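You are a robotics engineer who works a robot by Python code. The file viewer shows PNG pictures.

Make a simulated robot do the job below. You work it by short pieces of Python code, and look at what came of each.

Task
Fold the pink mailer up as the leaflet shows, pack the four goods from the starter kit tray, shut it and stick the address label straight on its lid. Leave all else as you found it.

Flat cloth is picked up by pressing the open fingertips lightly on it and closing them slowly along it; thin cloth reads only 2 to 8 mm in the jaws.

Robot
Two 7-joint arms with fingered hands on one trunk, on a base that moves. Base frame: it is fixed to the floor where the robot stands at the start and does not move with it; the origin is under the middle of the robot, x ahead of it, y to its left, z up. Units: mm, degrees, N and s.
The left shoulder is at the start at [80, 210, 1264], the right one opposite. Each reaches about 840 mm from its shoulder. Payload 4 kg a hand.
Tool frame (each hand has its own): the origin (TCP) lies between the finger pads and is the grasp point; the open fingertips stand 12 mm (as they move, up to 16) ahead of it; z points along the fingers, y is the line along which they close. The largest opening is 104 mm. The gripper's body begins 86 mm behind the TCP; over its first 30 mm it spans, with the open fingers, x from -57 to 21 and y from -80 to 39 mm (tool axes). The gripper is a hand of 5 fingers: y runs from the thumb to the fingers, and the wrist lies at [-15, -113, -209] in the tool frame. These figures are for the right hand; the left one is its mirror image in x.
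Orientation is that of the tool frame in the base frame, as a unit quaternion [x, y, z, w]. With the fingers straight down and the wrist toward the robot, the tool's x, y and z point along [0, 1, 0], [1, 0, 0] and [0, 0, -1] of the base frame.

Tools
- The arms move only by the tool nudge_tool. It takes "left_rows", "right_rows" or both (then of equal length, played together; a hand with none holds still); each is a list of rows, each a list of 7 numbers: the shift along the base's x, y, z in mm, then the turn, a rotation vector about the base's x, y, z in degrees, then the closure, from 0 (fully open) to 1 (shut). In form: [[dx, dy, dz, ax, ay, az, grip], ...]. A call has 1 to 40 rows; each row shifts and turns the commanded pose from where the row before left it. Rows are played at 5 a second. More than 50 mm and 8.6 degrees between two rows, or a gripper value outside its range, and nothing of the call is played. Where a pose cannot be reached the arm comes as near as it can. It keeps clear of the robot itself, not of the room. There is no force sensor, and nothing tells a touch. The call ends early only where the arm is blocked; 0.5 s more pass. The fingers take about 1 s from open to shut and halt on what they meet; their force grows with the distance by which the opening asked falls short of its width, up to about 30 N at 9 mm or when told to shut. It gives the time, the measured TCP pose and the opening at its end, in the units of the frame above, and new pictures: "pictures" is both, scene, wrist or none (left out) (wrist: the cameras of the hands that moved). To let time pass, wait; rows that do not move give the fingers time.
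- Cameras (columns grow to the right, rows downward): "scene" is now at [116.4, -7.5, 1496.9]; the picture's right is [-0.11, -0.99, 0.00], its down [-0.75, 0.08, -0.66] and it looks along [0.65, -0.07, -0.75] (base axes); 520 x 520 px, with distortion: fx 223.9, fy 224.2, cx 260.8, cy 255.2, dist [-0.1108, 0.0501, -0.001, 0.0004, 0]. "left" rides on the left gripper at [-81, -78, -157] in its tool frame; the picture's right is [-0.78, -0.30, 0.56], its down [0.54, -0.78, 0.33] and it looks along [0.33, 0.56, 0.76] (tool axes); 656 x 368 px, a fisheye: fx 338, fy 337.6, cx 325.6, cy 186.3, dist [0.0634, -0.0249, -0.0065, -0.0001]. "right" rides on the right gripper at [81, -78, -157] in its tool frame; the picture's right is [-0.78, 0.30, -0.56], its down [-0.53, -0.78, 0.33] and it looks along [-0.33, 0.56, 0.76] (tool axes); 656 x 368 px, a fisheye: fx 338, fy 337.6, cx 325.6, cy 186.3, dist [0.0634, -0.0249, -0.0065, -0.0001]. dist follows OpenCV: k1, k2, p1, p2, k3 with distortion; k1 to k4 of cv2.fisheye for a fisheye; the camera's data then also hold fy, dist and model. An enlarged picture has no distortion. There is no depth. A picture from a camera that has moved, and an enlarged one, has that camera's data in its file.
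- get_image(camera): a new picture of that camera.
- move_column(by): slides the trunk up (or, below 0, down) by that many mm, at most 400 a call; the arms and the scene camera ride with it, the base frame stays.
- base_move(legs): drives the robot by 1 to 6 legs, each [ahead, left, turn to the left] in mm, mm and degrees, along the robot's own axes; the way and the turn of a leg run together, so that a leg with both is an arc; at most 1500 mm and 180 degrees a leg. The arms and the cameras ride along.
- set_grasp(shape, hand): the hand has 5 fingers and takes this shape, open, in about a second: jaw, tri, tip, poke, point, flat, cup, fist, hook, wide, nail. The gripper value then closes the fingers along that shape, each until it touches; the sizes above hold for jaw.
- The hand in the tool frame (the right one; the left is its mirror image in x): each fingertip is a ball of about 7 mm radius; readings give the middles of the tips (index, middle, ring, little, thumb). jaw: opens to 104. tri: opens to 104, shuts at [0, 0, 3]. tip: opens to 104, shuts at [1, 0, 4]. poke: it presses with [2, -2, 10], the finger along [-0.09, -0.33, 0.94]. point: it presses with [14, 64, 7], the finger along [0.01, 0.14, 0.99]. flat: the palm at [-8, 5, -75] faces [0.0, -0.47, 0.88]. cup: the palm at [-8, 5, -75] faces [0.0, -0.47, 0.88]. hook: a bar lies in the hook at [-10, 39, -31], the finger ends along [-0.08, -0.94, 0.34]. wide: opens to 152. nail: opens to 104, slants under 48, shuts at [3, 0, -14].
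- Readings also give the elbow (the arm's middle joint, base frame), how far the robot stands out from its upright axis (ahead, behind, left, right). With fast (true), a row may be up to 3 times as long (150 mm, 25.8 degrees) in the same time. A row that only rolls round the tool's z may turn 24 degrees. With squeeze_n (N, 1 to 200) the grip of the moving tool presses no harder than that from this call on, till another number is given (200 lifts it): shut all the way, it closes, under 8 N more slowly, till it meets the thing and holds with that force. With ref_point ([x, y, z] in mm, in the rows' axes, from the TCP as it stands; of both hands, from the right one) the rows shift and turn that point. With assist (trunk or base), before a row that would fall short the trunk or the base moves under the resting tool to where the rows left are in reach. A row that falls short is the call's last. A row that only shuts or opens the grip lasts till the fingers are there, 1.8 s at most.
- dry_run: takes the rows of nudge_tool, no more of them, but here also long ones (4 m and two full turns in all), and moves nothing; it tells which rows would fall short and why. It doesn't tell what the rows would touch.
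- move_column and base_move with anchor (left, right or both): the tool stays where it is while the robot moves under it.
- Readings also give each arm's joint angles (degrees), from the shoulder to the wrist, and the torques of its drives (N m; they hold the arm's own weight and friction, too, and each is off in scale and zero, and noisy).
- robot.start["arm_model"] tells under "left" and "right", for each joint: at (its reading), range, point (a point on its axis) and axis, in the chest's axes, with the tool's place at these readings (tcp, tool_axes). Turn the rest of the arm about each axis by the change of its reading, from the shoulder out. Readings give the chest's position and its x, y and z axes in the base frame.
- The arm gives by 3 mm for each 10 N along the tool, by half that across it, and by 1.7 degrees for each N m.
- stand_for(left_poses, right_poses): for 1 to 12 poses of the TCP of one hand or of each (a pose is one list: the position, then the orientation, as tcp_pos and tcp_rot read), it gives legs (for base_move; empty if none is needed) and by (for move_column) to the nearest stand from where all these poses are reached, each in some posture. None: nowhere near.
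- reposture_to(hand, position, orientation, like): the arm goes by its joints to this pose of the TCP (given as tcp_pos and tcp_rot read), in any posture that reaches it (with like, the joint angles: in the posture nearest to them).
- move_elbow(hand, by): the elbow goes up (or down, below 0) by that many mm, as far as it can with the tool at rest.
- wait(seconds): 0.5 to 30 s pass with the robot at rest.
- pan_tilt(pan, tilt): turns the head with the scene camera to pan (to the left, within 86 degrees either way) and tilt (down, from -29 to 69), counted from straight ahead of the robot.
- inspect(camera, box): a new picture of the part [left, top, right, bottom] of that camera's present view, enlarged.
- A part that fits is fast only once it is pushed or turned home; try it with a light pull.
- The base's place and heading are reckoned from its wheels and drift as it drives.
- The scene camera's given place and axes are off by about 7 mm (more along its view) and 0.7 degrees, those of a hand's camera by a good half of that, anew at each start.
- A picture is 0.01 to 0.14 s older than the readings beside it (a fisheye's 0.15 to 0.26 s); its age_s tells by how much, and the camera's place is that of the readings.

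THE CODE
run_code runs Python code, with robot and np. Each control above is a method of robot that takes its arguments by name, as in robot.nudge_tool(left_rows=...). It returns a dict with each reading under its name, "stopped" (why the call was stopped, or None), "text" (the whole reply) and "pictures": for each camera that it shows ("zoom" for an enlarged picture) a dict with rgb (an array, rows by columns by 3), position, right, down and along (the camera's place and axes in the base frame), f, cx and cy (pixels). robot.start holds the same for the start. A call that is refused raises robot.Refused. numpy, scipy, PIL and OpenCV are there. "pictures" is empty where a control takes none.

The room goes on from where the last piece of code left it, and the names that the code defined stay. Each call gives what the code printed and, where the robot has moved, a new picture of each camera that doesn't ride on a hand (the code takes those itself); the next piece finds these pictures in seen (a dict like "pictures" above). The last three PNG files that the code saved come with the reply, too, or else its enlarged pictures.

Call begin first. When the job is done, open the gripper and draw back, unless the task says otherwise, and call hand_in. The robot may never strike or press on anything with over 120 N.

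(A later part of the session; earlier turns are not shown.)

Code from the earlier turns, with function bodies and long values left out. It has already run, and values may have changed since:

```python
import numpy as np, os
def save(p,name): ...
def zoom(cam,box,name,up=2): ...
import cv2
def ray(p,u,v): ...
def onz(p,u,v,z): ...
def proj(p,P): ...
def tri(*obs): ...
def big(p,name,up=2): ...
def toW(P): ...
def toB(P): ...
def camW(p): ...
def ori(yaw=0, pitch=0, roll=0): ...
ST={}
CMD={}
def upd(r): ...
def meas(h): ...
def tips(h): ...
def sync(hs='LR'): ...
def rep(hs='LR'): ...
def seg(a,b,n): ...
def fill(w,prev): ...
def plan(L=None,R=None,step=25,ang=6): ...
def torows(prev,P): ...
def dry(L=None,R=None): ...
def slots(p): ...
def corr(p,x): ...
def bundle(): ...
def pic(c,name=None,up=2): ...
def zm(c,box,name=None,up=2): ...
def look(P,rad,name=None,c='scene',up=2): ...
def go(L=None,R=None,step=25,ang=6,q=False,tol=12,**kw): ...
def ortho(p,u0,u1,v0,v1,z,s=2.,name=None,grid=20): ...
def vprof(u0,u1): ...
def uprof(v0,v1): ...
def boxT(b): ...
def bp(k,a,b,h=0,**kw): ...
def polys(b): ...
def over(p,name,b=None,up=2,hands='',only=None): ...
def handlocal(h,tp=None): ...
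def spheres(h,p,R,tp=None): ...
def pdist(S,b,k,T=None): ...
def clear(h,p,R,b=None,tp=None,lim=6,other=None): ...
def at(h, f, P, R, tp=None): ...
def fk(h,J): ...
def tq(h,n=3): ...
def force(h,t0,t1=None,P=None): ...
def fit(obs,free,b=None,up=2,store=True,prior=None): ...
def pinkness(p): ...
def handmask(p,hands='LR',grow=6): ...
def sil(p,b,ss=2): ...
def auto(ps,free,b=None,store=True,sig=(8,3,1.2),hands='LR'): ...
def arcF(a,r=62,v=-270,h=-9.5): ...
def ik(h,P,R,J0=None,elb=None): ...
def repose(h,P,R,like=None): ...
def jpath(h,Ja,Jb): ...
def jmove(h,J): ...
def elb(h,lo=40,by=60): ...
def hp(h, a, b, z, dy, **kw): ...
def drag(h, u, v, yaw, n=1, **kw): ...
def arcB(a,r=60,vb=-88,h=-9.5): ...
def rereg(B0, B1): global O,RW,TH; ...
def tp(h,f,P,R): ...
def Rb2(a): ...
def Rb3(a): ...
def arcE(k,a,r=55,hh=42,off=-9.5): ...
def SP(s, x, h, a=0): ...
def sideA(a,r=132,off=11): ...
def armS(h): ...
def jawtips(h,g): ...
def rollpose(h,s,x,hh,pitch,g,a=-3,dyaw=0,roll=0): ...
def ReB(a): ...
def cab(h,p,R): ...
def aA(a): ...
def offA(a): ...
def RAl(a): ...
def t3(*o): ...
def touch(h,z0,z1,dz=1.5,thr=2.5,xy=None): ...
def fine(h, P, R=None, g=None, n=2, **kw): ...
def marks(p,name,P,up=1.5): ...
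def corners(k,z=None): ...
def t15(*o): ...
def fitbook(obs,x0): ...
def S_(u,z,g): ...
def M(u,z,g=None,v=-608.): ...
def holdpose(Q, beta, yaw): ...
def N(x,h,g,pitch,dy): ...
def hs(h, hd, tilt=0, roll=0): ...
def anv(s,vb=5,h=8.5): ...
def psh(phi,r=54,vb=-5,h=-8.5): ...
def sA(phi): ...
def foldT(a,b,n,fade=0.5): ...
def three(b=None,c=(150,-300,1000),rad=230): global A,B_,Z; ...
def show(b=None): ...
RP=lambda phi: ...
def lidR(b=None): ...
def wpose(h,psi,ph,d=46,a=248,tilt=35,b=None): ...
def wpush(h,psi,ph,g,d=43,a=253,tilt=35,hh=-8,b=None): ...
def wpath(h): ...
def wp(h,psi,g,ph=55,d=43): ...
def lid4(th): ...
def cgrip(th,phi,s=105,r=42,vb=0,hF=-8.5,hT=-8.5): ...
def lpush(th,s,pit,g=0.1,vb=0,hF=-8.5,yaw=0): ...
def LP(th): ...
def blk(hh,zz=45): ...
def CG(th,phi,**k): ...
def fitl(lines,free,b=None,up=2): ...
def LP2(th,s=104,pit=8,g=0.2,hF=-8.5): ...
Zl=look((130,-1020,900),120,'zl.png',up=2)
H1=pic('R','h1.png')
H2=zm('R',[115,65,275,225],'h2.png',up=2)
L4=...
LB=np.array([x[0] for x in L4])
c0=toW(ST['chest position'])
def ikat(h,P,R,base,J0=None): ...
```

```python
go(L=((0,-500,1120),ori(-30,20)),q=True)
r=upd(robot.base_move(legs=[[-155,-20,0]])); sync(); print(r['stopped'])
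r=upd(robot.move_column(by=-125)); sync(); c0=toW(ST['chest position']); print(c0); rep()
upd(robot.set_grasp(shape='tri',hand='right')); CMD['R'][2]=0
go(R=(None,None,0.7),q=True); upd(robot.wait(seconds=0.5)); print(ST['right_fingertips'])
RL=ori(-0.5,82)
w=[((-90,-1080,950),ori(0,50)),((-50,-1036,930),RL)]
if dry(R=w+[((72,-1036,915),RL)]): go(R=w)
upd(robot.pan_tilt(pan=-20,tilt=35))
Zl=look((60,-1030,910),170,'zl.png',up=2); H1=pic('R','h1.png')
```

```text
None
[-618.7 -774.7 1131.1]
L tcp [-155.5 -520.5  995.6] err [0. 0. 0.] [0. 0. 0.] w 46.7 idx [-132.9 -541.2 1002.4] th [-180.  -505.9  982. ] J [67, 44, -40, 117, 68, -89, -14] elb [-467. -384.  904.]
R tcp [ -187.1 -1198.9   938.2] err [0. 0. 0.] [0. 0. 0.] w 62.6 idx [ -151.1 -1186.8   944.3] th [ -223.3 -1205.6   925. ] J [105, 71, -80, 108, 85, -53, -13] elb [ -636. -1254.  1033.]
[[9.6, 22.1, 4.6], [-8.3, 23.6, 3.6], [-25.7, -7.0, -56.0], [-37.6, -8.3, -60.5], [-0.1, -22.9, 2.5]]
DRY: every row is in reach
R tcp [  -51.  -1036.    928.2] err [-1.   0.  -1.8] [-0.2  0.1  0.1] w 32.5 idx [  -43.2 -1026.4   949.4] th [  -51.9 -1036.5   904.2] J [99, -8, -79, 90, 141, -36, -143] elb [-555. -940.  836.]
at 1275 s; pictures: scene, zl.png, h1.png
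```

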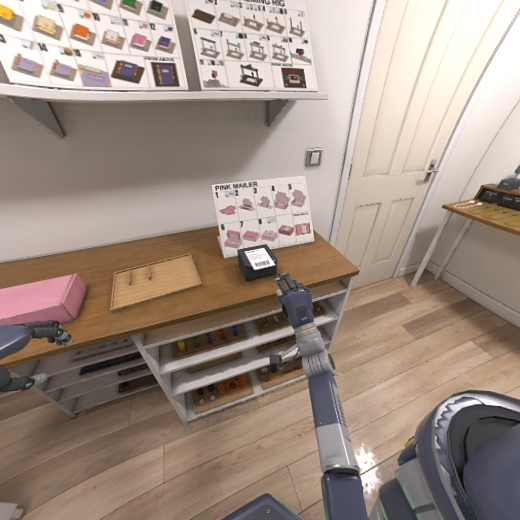

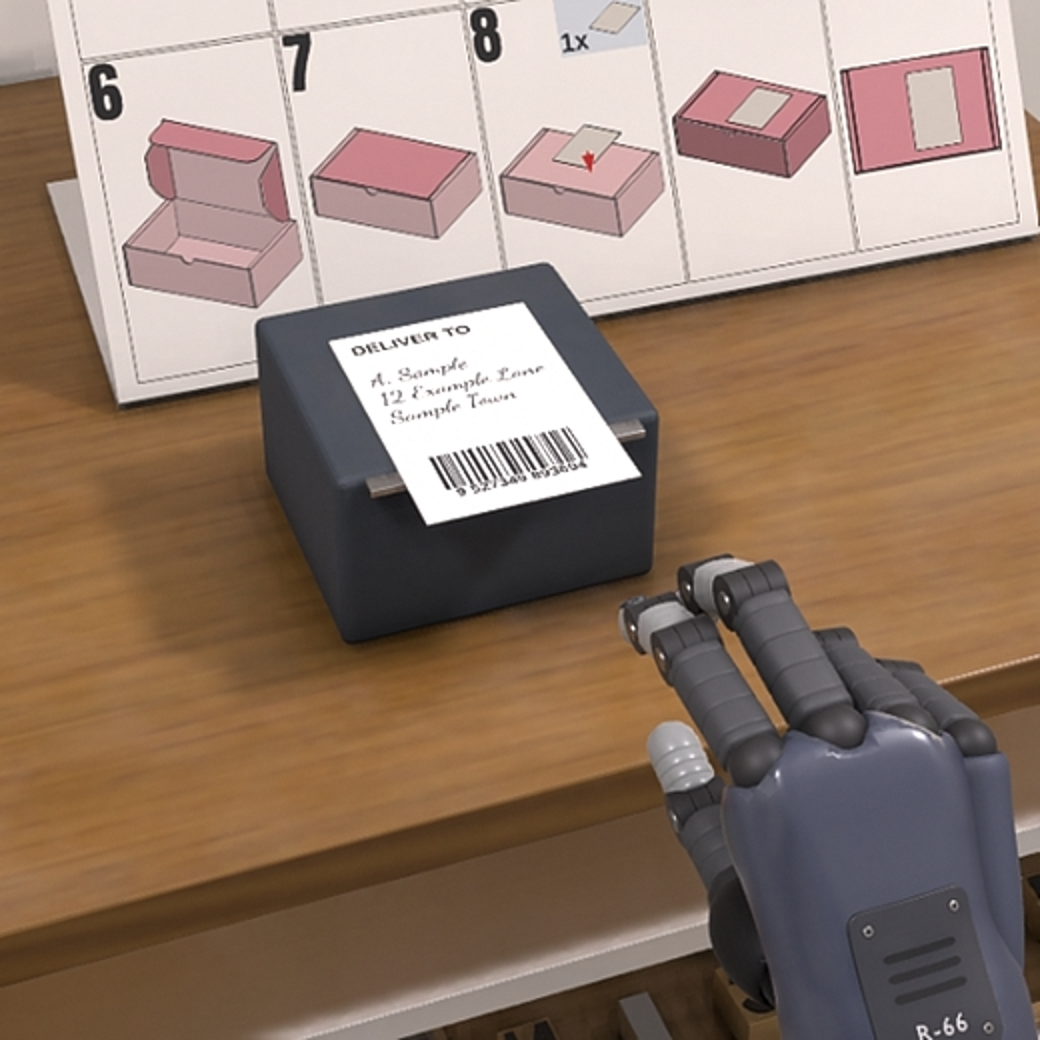

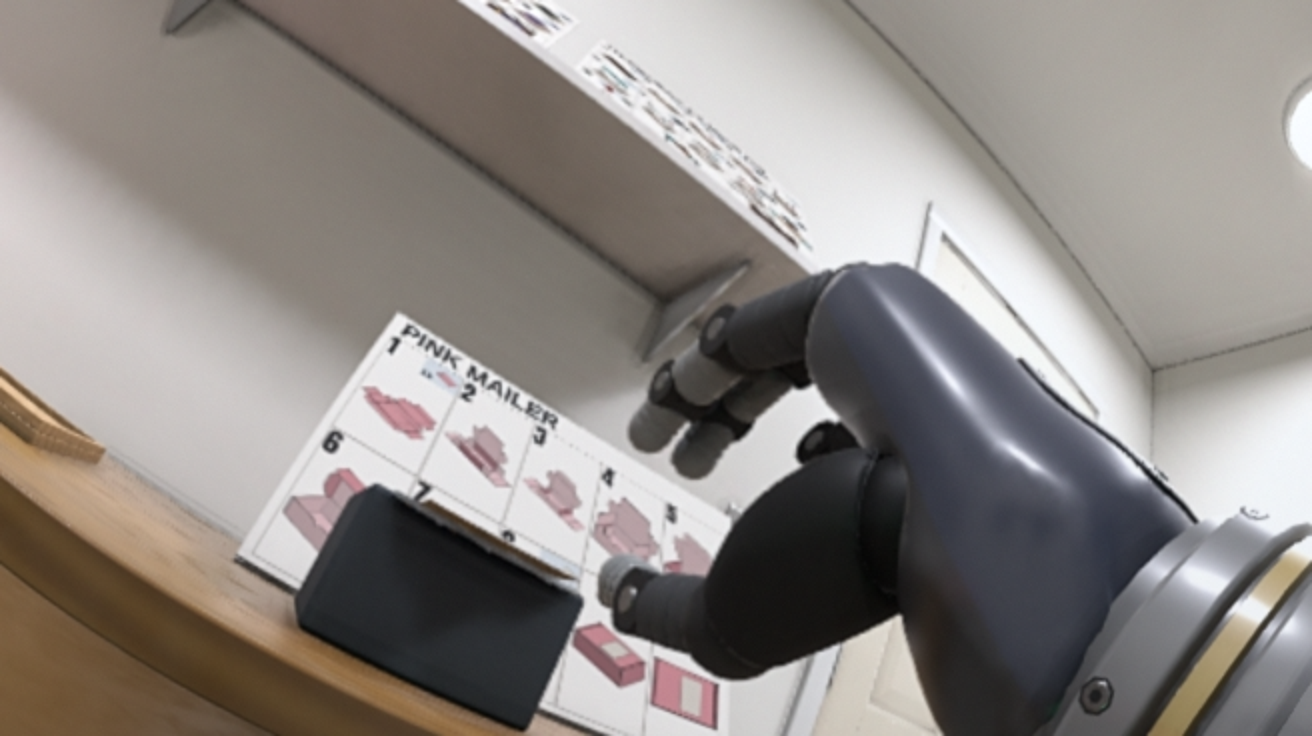

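```python
S=pic('scene'); 
ZF=zm('scene',[288,212,314,238],'zf.png',up=2); ZG=zm('scene',[256,208,316,250],'zg.png',up=2.5)
```

```text
at 1275 s; pictures: zf.png, zg.png
```

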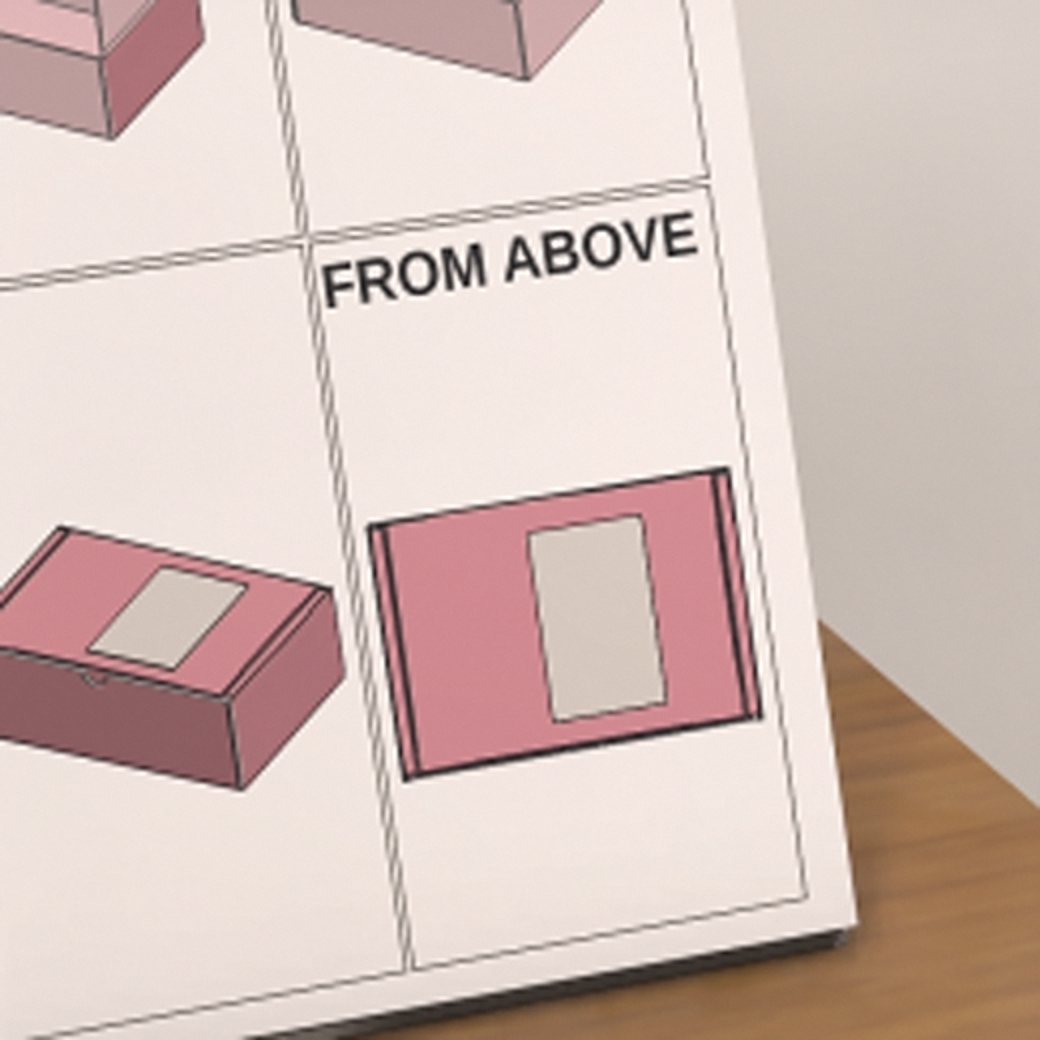

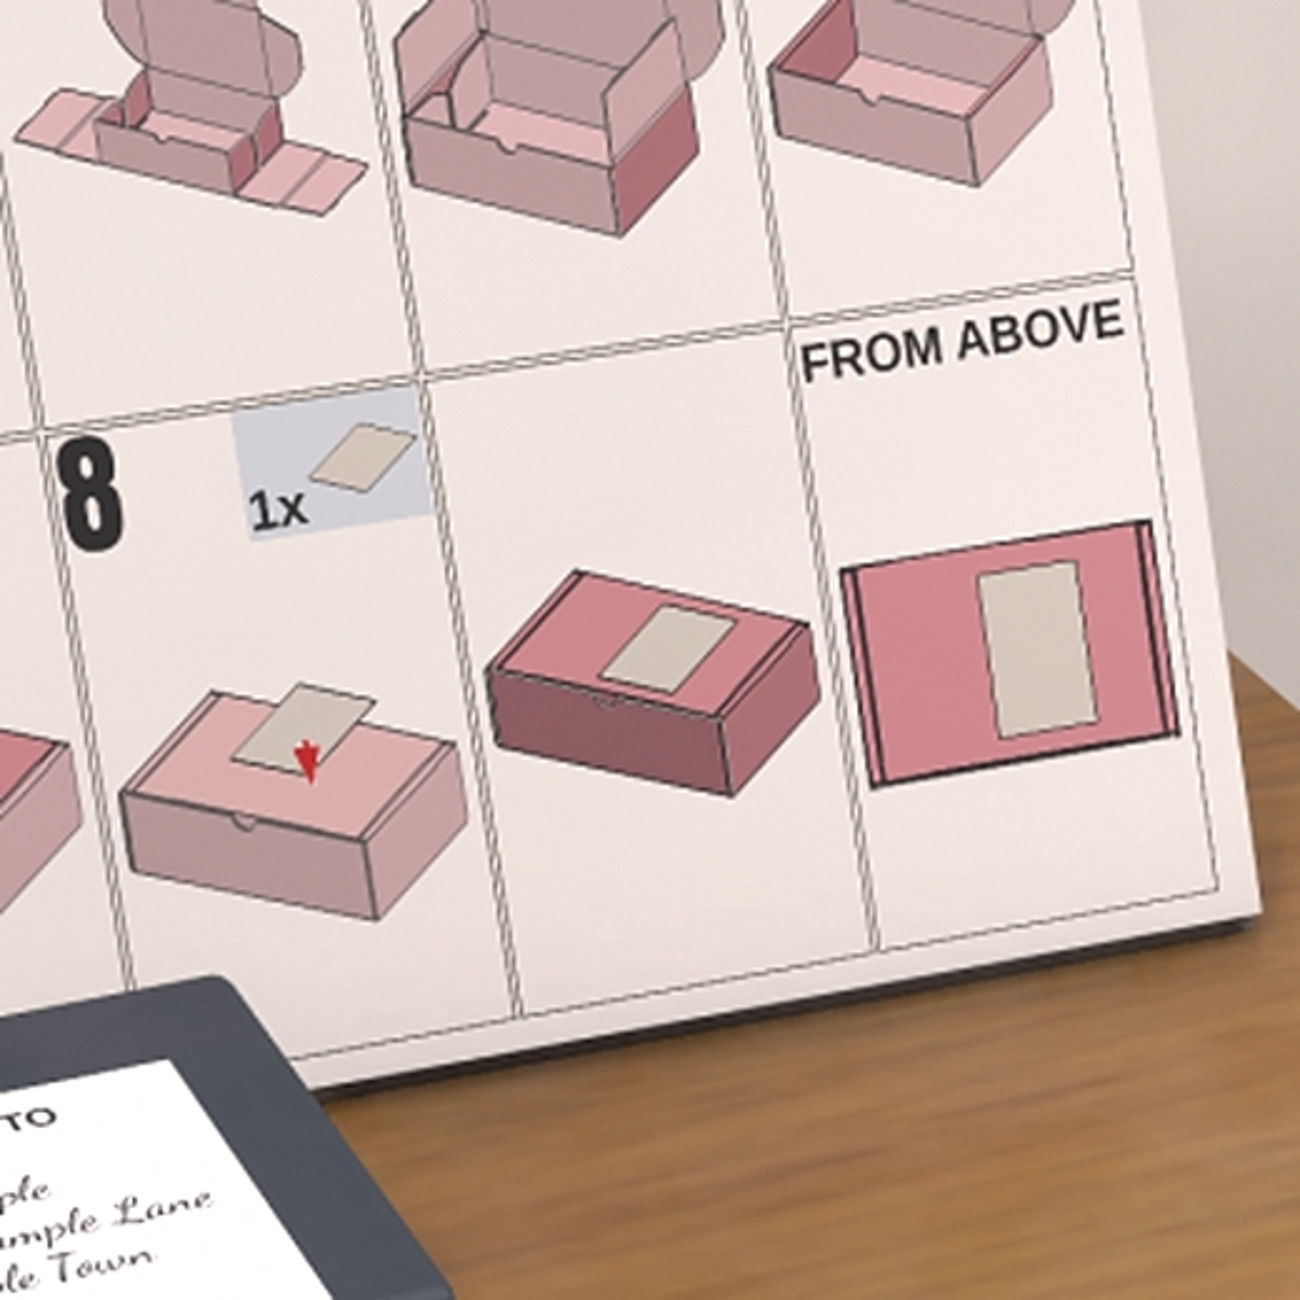

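```python
src=np.float32([(368,527),(728,466),(763,718),(405,782)]); dst=np.float32([(77,119.5),(77,-119.5),(-77,-119.5),(-77,119.5)])
Hm=cv2.getPerspectiveTransform(src,dst); q=cv2.perspectiveTransform(np.float32([[(528,534),(642,514),(667,703),(555,723)]]),Hm)[0]; print(q.round(1),q.mean(0))
Lq=[onz(Zl,u/2-.5,v/2-.5,914.7) for u,v in [(330,341),(523,303),(641,476),(428,525)]]; print(np.round(Lq,1))
H2=zm('R',[195,225,315,345],'h2.png',up=2)
```

```text
[[ 56.9  17.2]
 [ 57.2 -58.8]
 [-57.8 -57.8]
 [-57.9  17.1]] [ -0.4 -20.6]
[[  179.1  -999.9   914.7]
 [  178.  -1075.5   914.7]
 [   64.1 -1074.2   914.7]
 [   64.4  -998.    914.7]]
at 1275 s; pictures: h2.png
```

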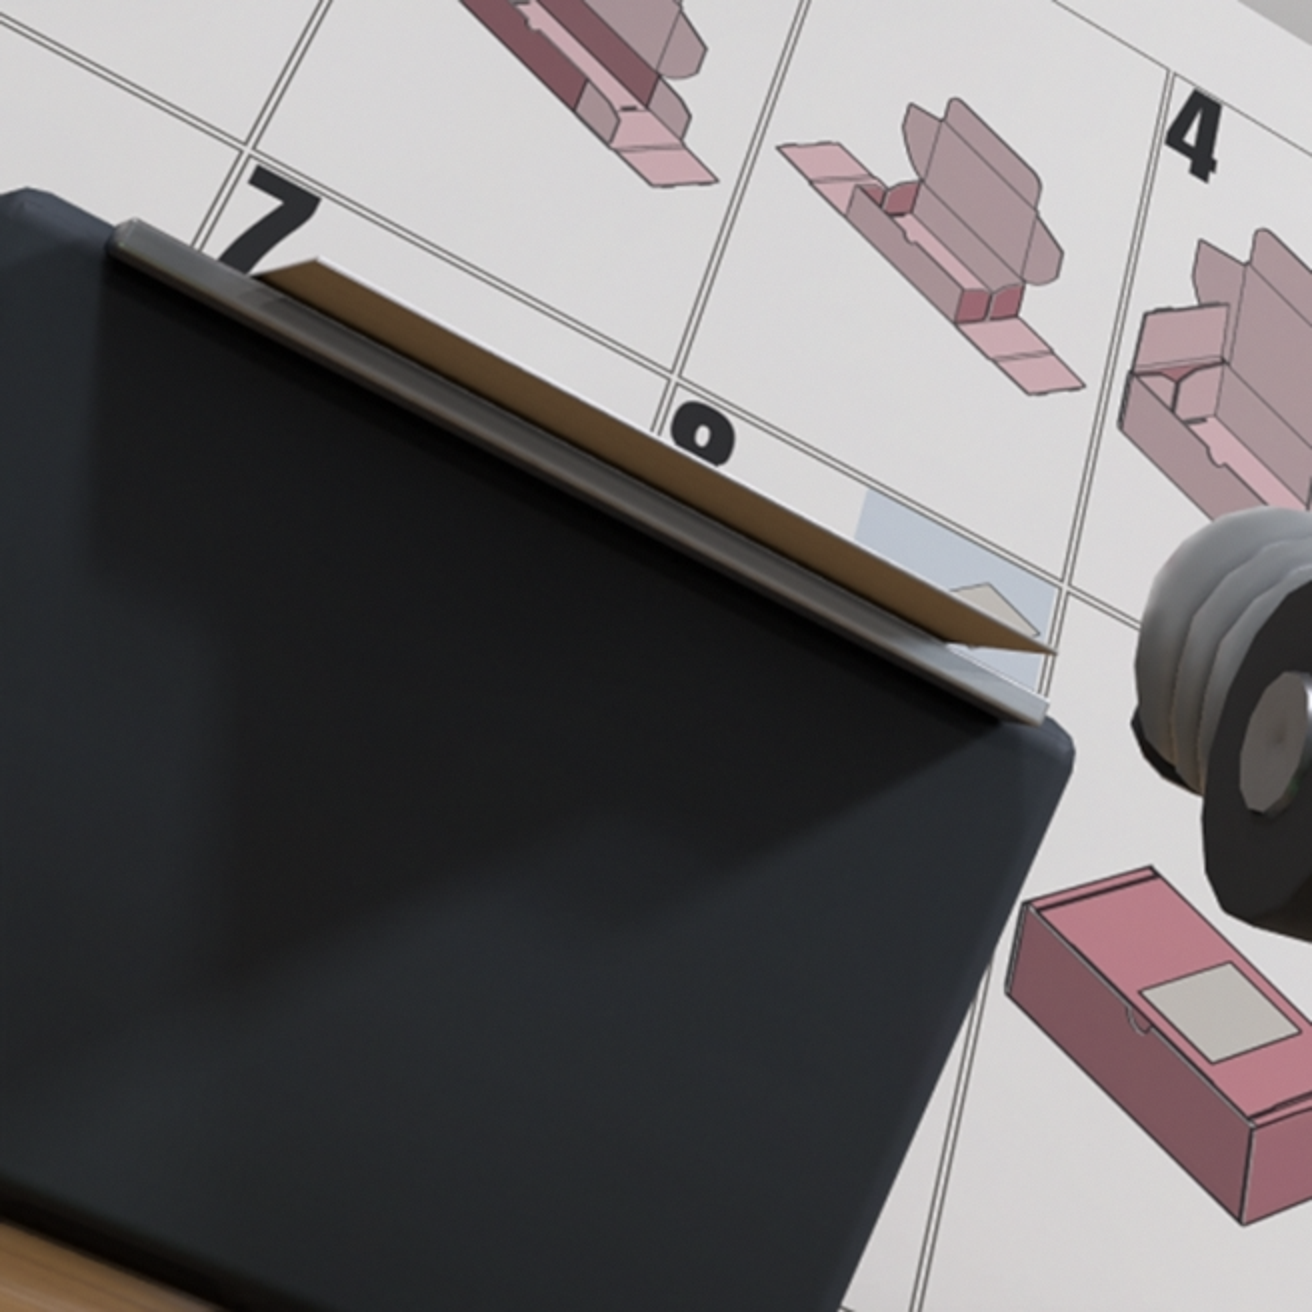

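```python
a=t3((H2,318,259),(Zl,428,525)); b=t3((H2,1057,652),(Zl,641,476)); c=t3((H2,133,220),(Zl,372,491)); print(a,b,c)
E0=(a[0]+b[0])/2; print(E0)
RL=ori(-0.6,84)
Pg=E0+[11.5,0,0]-3.5*RL[:,2]; print(Pg)
off=fine('R',Pg+[-32,0,0],RL,0.76,step=12); print(off)
go(R=(Pg+off,RL),step=6); print(tips('R').round(1))
H2=zm('R',[215,185,375,345],'h2.png',up=2); Zl=look((80,-1036,910),100,'zl.png',up=2)
```

```text
(array([  62.4, -997.7,  916.4]), [0.4, 0.4]) (array([   62. , -1073.4,   916.4]), [0.2, 0.2]) (array([  87.2, -986.3,  915.6]), [0.2, 0.2])
[   62.2 -1035.6   916.4]
[   70.2 -1035.5   916.8]
[0. 0. 0.]
R tcp [   69.7 -1035.4   918.5] err [-0.5  0.2  1.7] [0.1 0.1 0.3] w 26.3 idx [   75.8 -1027.4   937. ] th [   70.6 -1034.5   897.8] J [-25, 30, 58, 61, 125, -48, -146] elb [-414. -913.  868.]
[[   75.8 -1027.4   937. ]
 [   75.6 -1044.6   936.8]
 [   13.8 -1059.9   917. ]
 [    6.3 -1070.8   917.4]
 [   70.6 -1034.5   897.8]]
at 1282 s; pictures: scene, h2.png, zl.png
```

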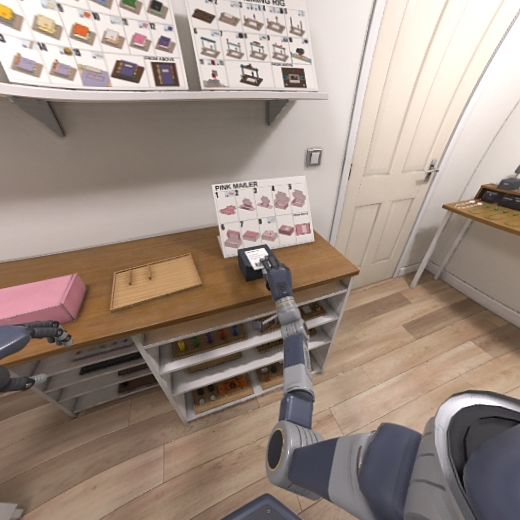

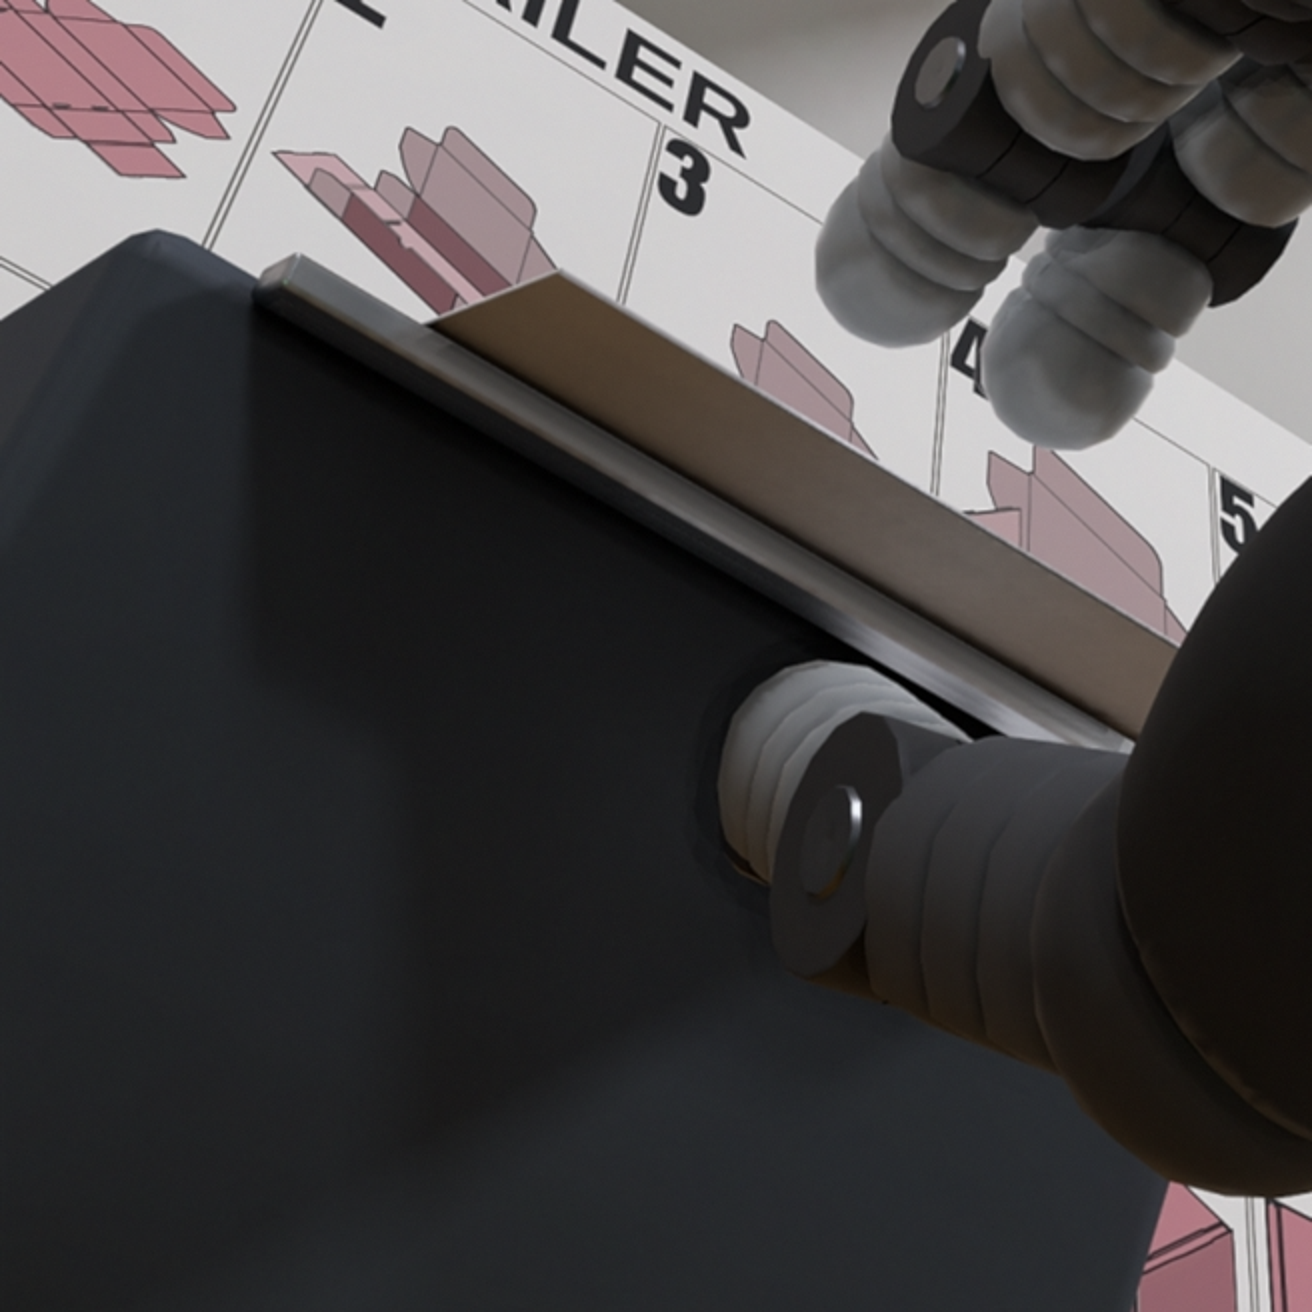

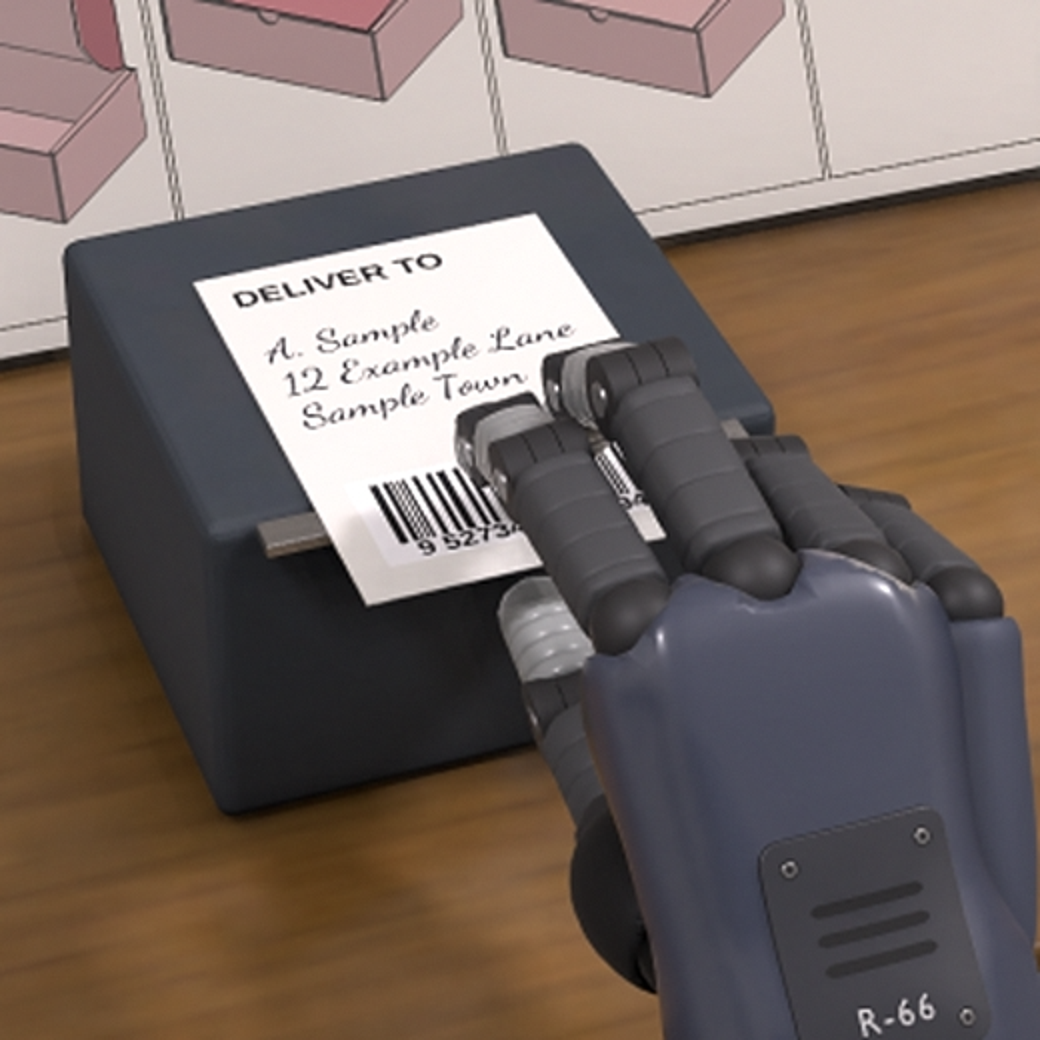

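```python
go(R=(CMD['R'][0]+[1,0,-1],None,0.86),q=True); upd(robot.wait(seconds=0.5)); print(tips('R').round(1))
t0=tq('R',2)
go(R=(None,None,1.0),squeeze_n=15); upd(robot.wait(seconds=1)); print(tips('R').round(1),ST['right_fingertips'],force('R',t0,tq('R',1)).round(1))
H2=zm('R',[215,185,375,345],'h2.png',up=1.5); Zl=look((80,-1036,910),100,'zl.png',up=2)
```

```text
[[   75.9 -1025.3   929.8]
 [   75.8 -1042.5   929.3]
 [   14.2 -1058.6   914.8]
 [    6.7 -1069.5   915.1]
 [   70.7 -1034.1   903.2]]
R tcp [   69.9 -1035.7   915.3] err [-1.3 -0.2 -0.5] [0.1 0.  0.2] w 0.1 idx [   75.  -1027.4   920.3] th [   71.6 -1035.7   909.5] J [-24, 31, 58, 60, 125, -49, -147] elb [-413. -914.  865.]
[[   75.1 -1026.9   919. ]
 [   72.9 -1044.2   920.1]
 [    5.9 -1059.9   915.8]
 [    0.1 -1070.6   916.5]
 [   71.6 -1035.3   909.7]] [[8.5, 4.0, 4.8], [-8.8, 4.9, 2.6], [-25.1, -6.3, -63.5], [-35.8, -6.2, -69.2], [0.0, -5.6, 2.3]] [0.7 0.  2.7]
at 1287 s; pictures: scene, h2.png, zl.png
```

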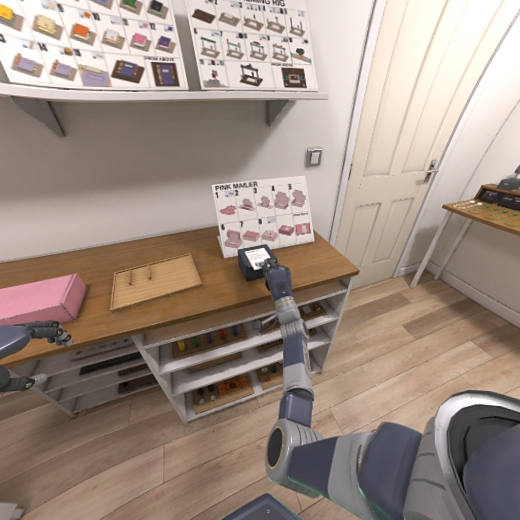

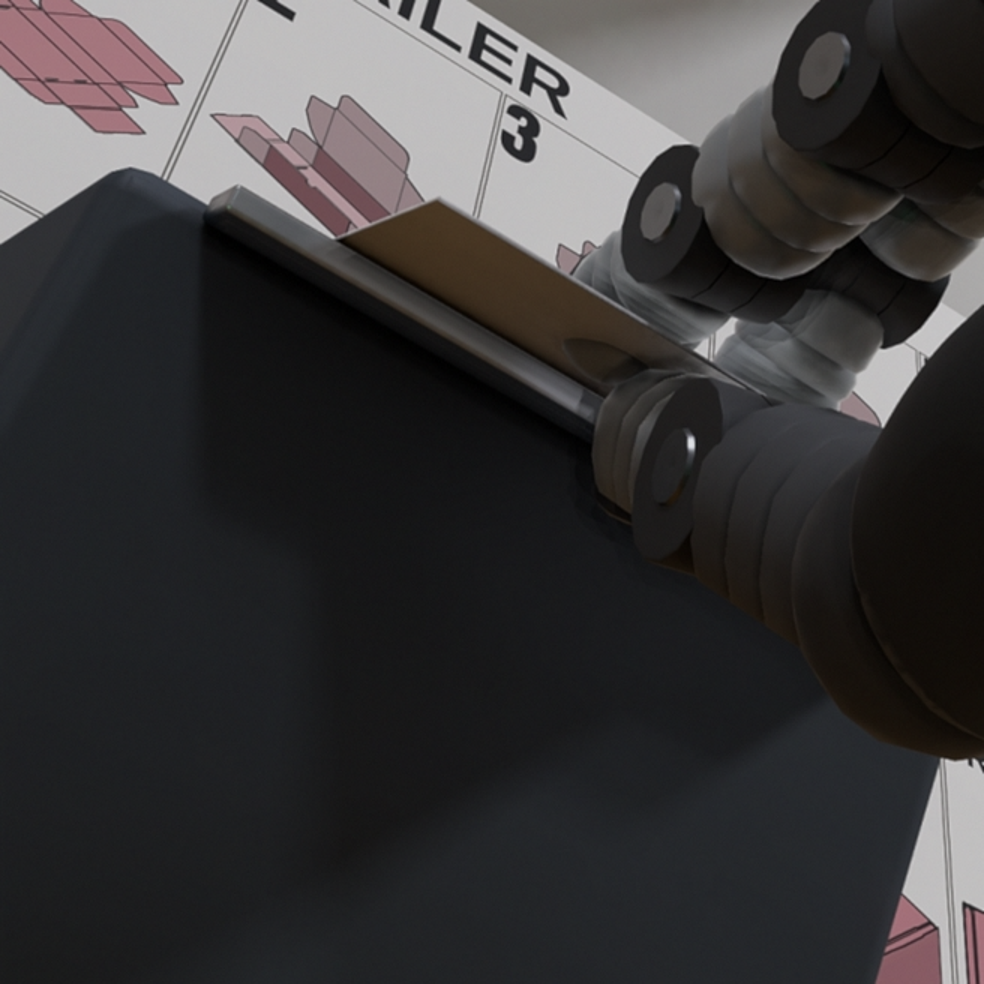

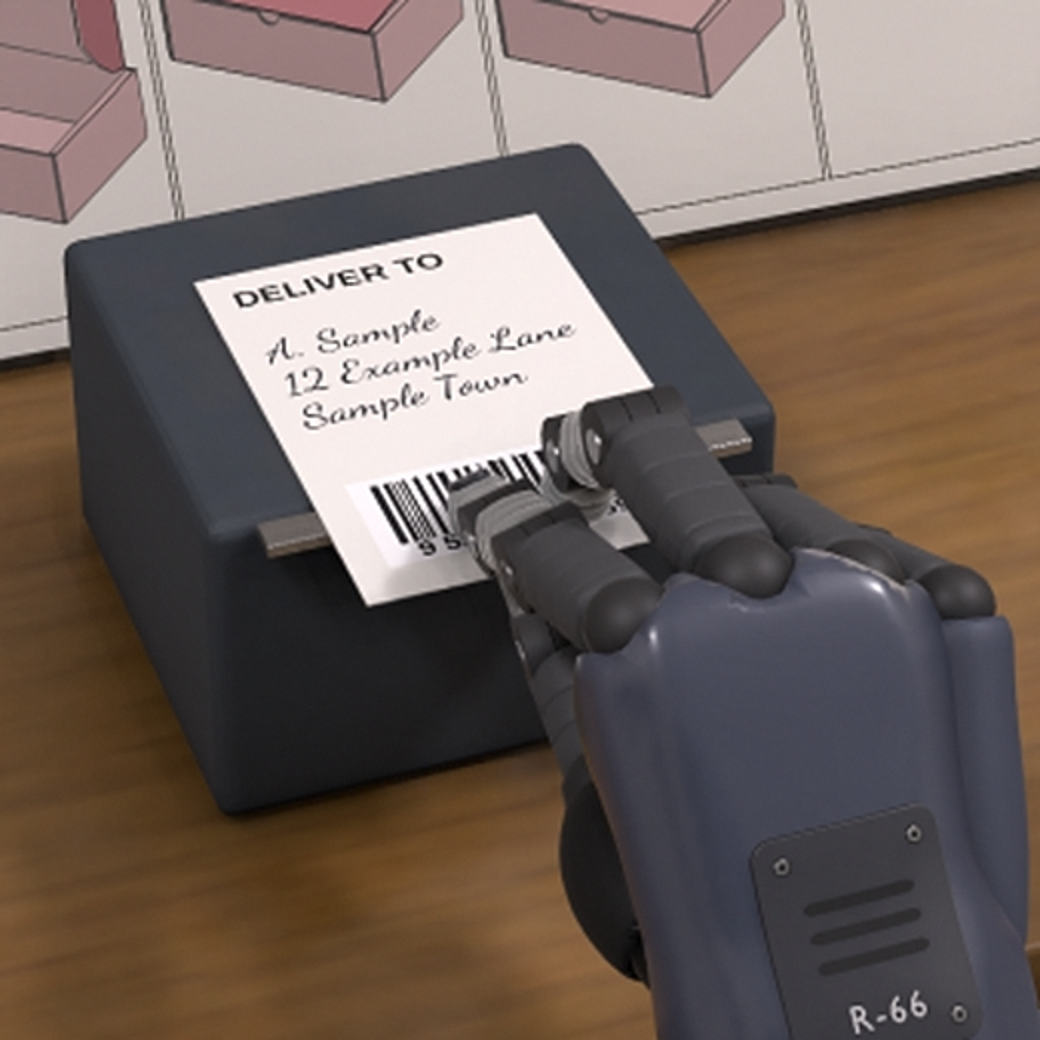

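```python
t0=tq('R',2); P=CMD['R'][0].copy()
for i in range(4):
    P=P+[-2,0,1.5]; go(R=(P.copy(),None),q=True); F=force('R',t0,tq('R',1)); print(meas('R')[0].round(1),F.round(1),ST['right_fingertips'][0],ST['right_fingertips'][4])
    if np.linalg.norm(F)>12: break
H2=zm('R',[215,185,375,345],'h2.png',up=1.5); Zl=look((80,-1036,910),100,'zl.png',up=2)
```

```text
[   70.5 -1034.7   917. ] [ 4.6  0.6 -1.1] [4.9, 3.6, 4.7] [-0.1, -5.9, 2.2]
[   67.4 -1036.1   918.4] [-1.7 -0.2 -2.7] [7.0, 2.6, 3.2] [-0.2, -6.4, 2.3]
[   63.7 -1035.4   920.2] [-0.8  0.3 -2.3] [7.7, 2.2, 3.9] [-0.2, -6.4, 2.3]
[   62.9 -1036.    920.5] [-0.4 -0.1 -2.1] [7.7, 2.2, 3.9] [-0.2, -6.4, 2.3]
at 1292 s; pictures: scene, h2.png, zl.png
```

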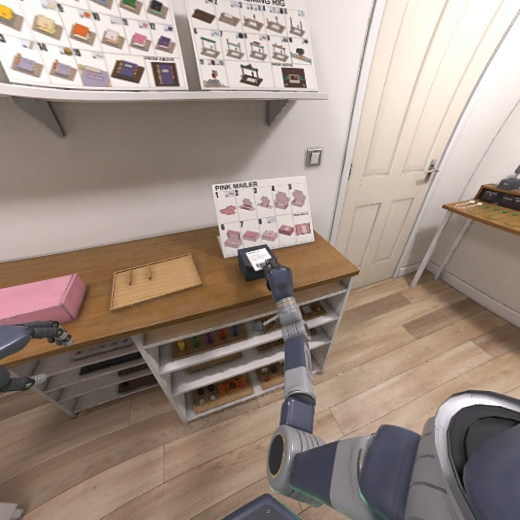

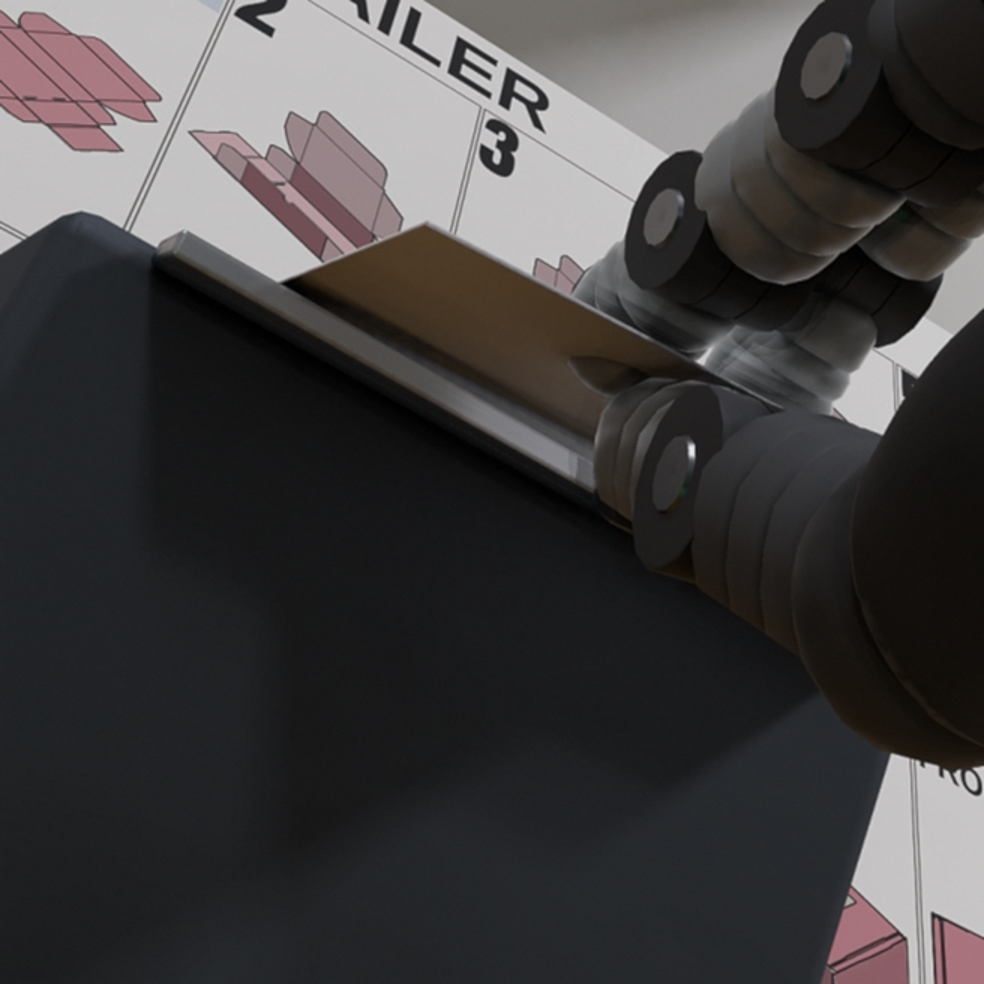

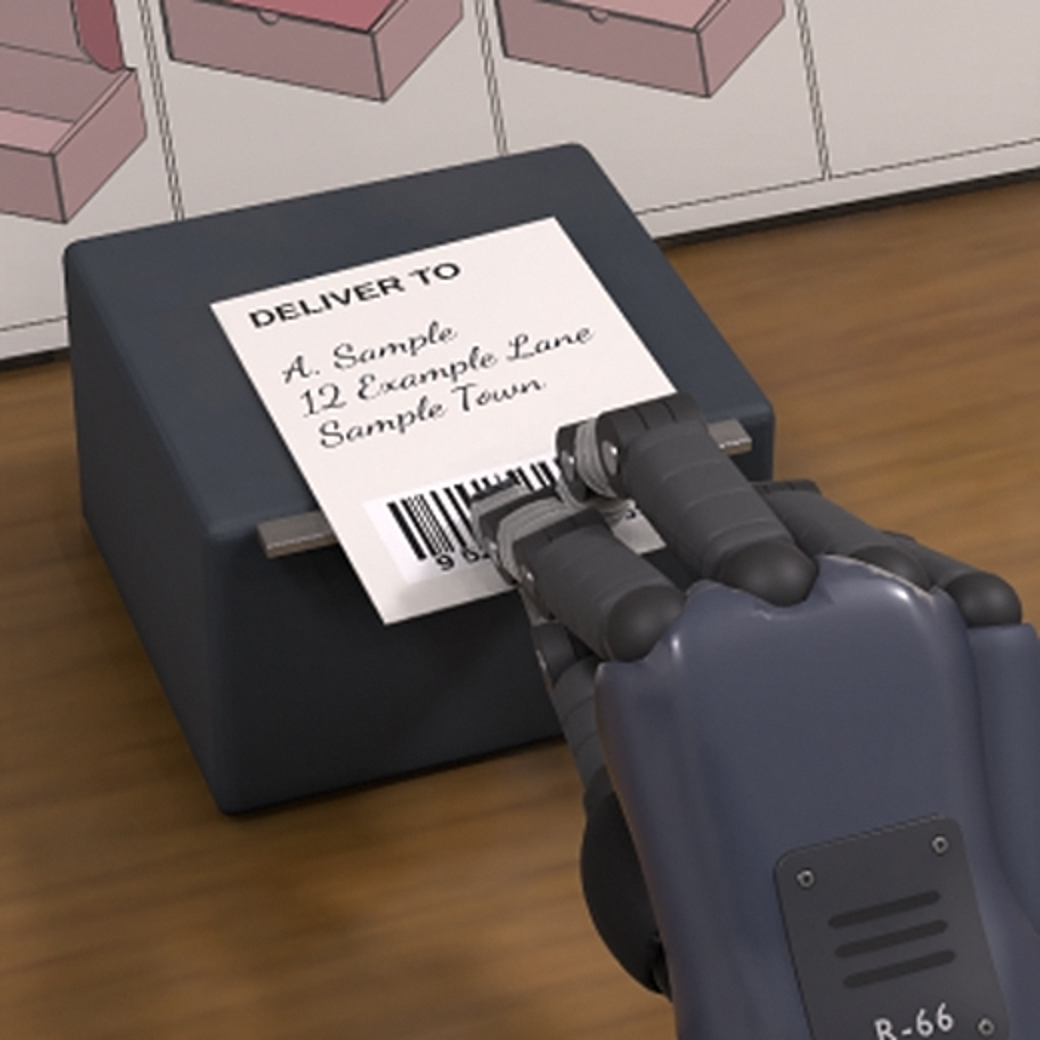

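```python
go(R=[(P+[-6,0,15],None),(P+[-25,0,60],None),(P+[-40,20,90],None)],step=6)
H1=pic('R','h1.png'); Zl=look(meas('R')[0]+[40,0,0],120,'zl.png',up=2); print(ST['right_fingertips'])
```

```text
R tcp [   22.3 -1013.8  1011.7] err [-0.9  1.8 -0.1] [0.1 0.2 0.2] w 0.1 idx [   27.  -1004.3  1013. ] th [   23.3 -1014.   1006. ] J [-36, 22, 56, 88, 121, -28, -132] elb [-469. -917.  849.]
[[9.5, 1.8, 4.4], [-7.0, 6.1, 4.3], [-24.7, -3.9, -66.5], [-37.9, -5.9, -71.0], [1.4, -6.2, 2.2]]
at 1297 s; pictures: scene, h1.png, zl.png
```

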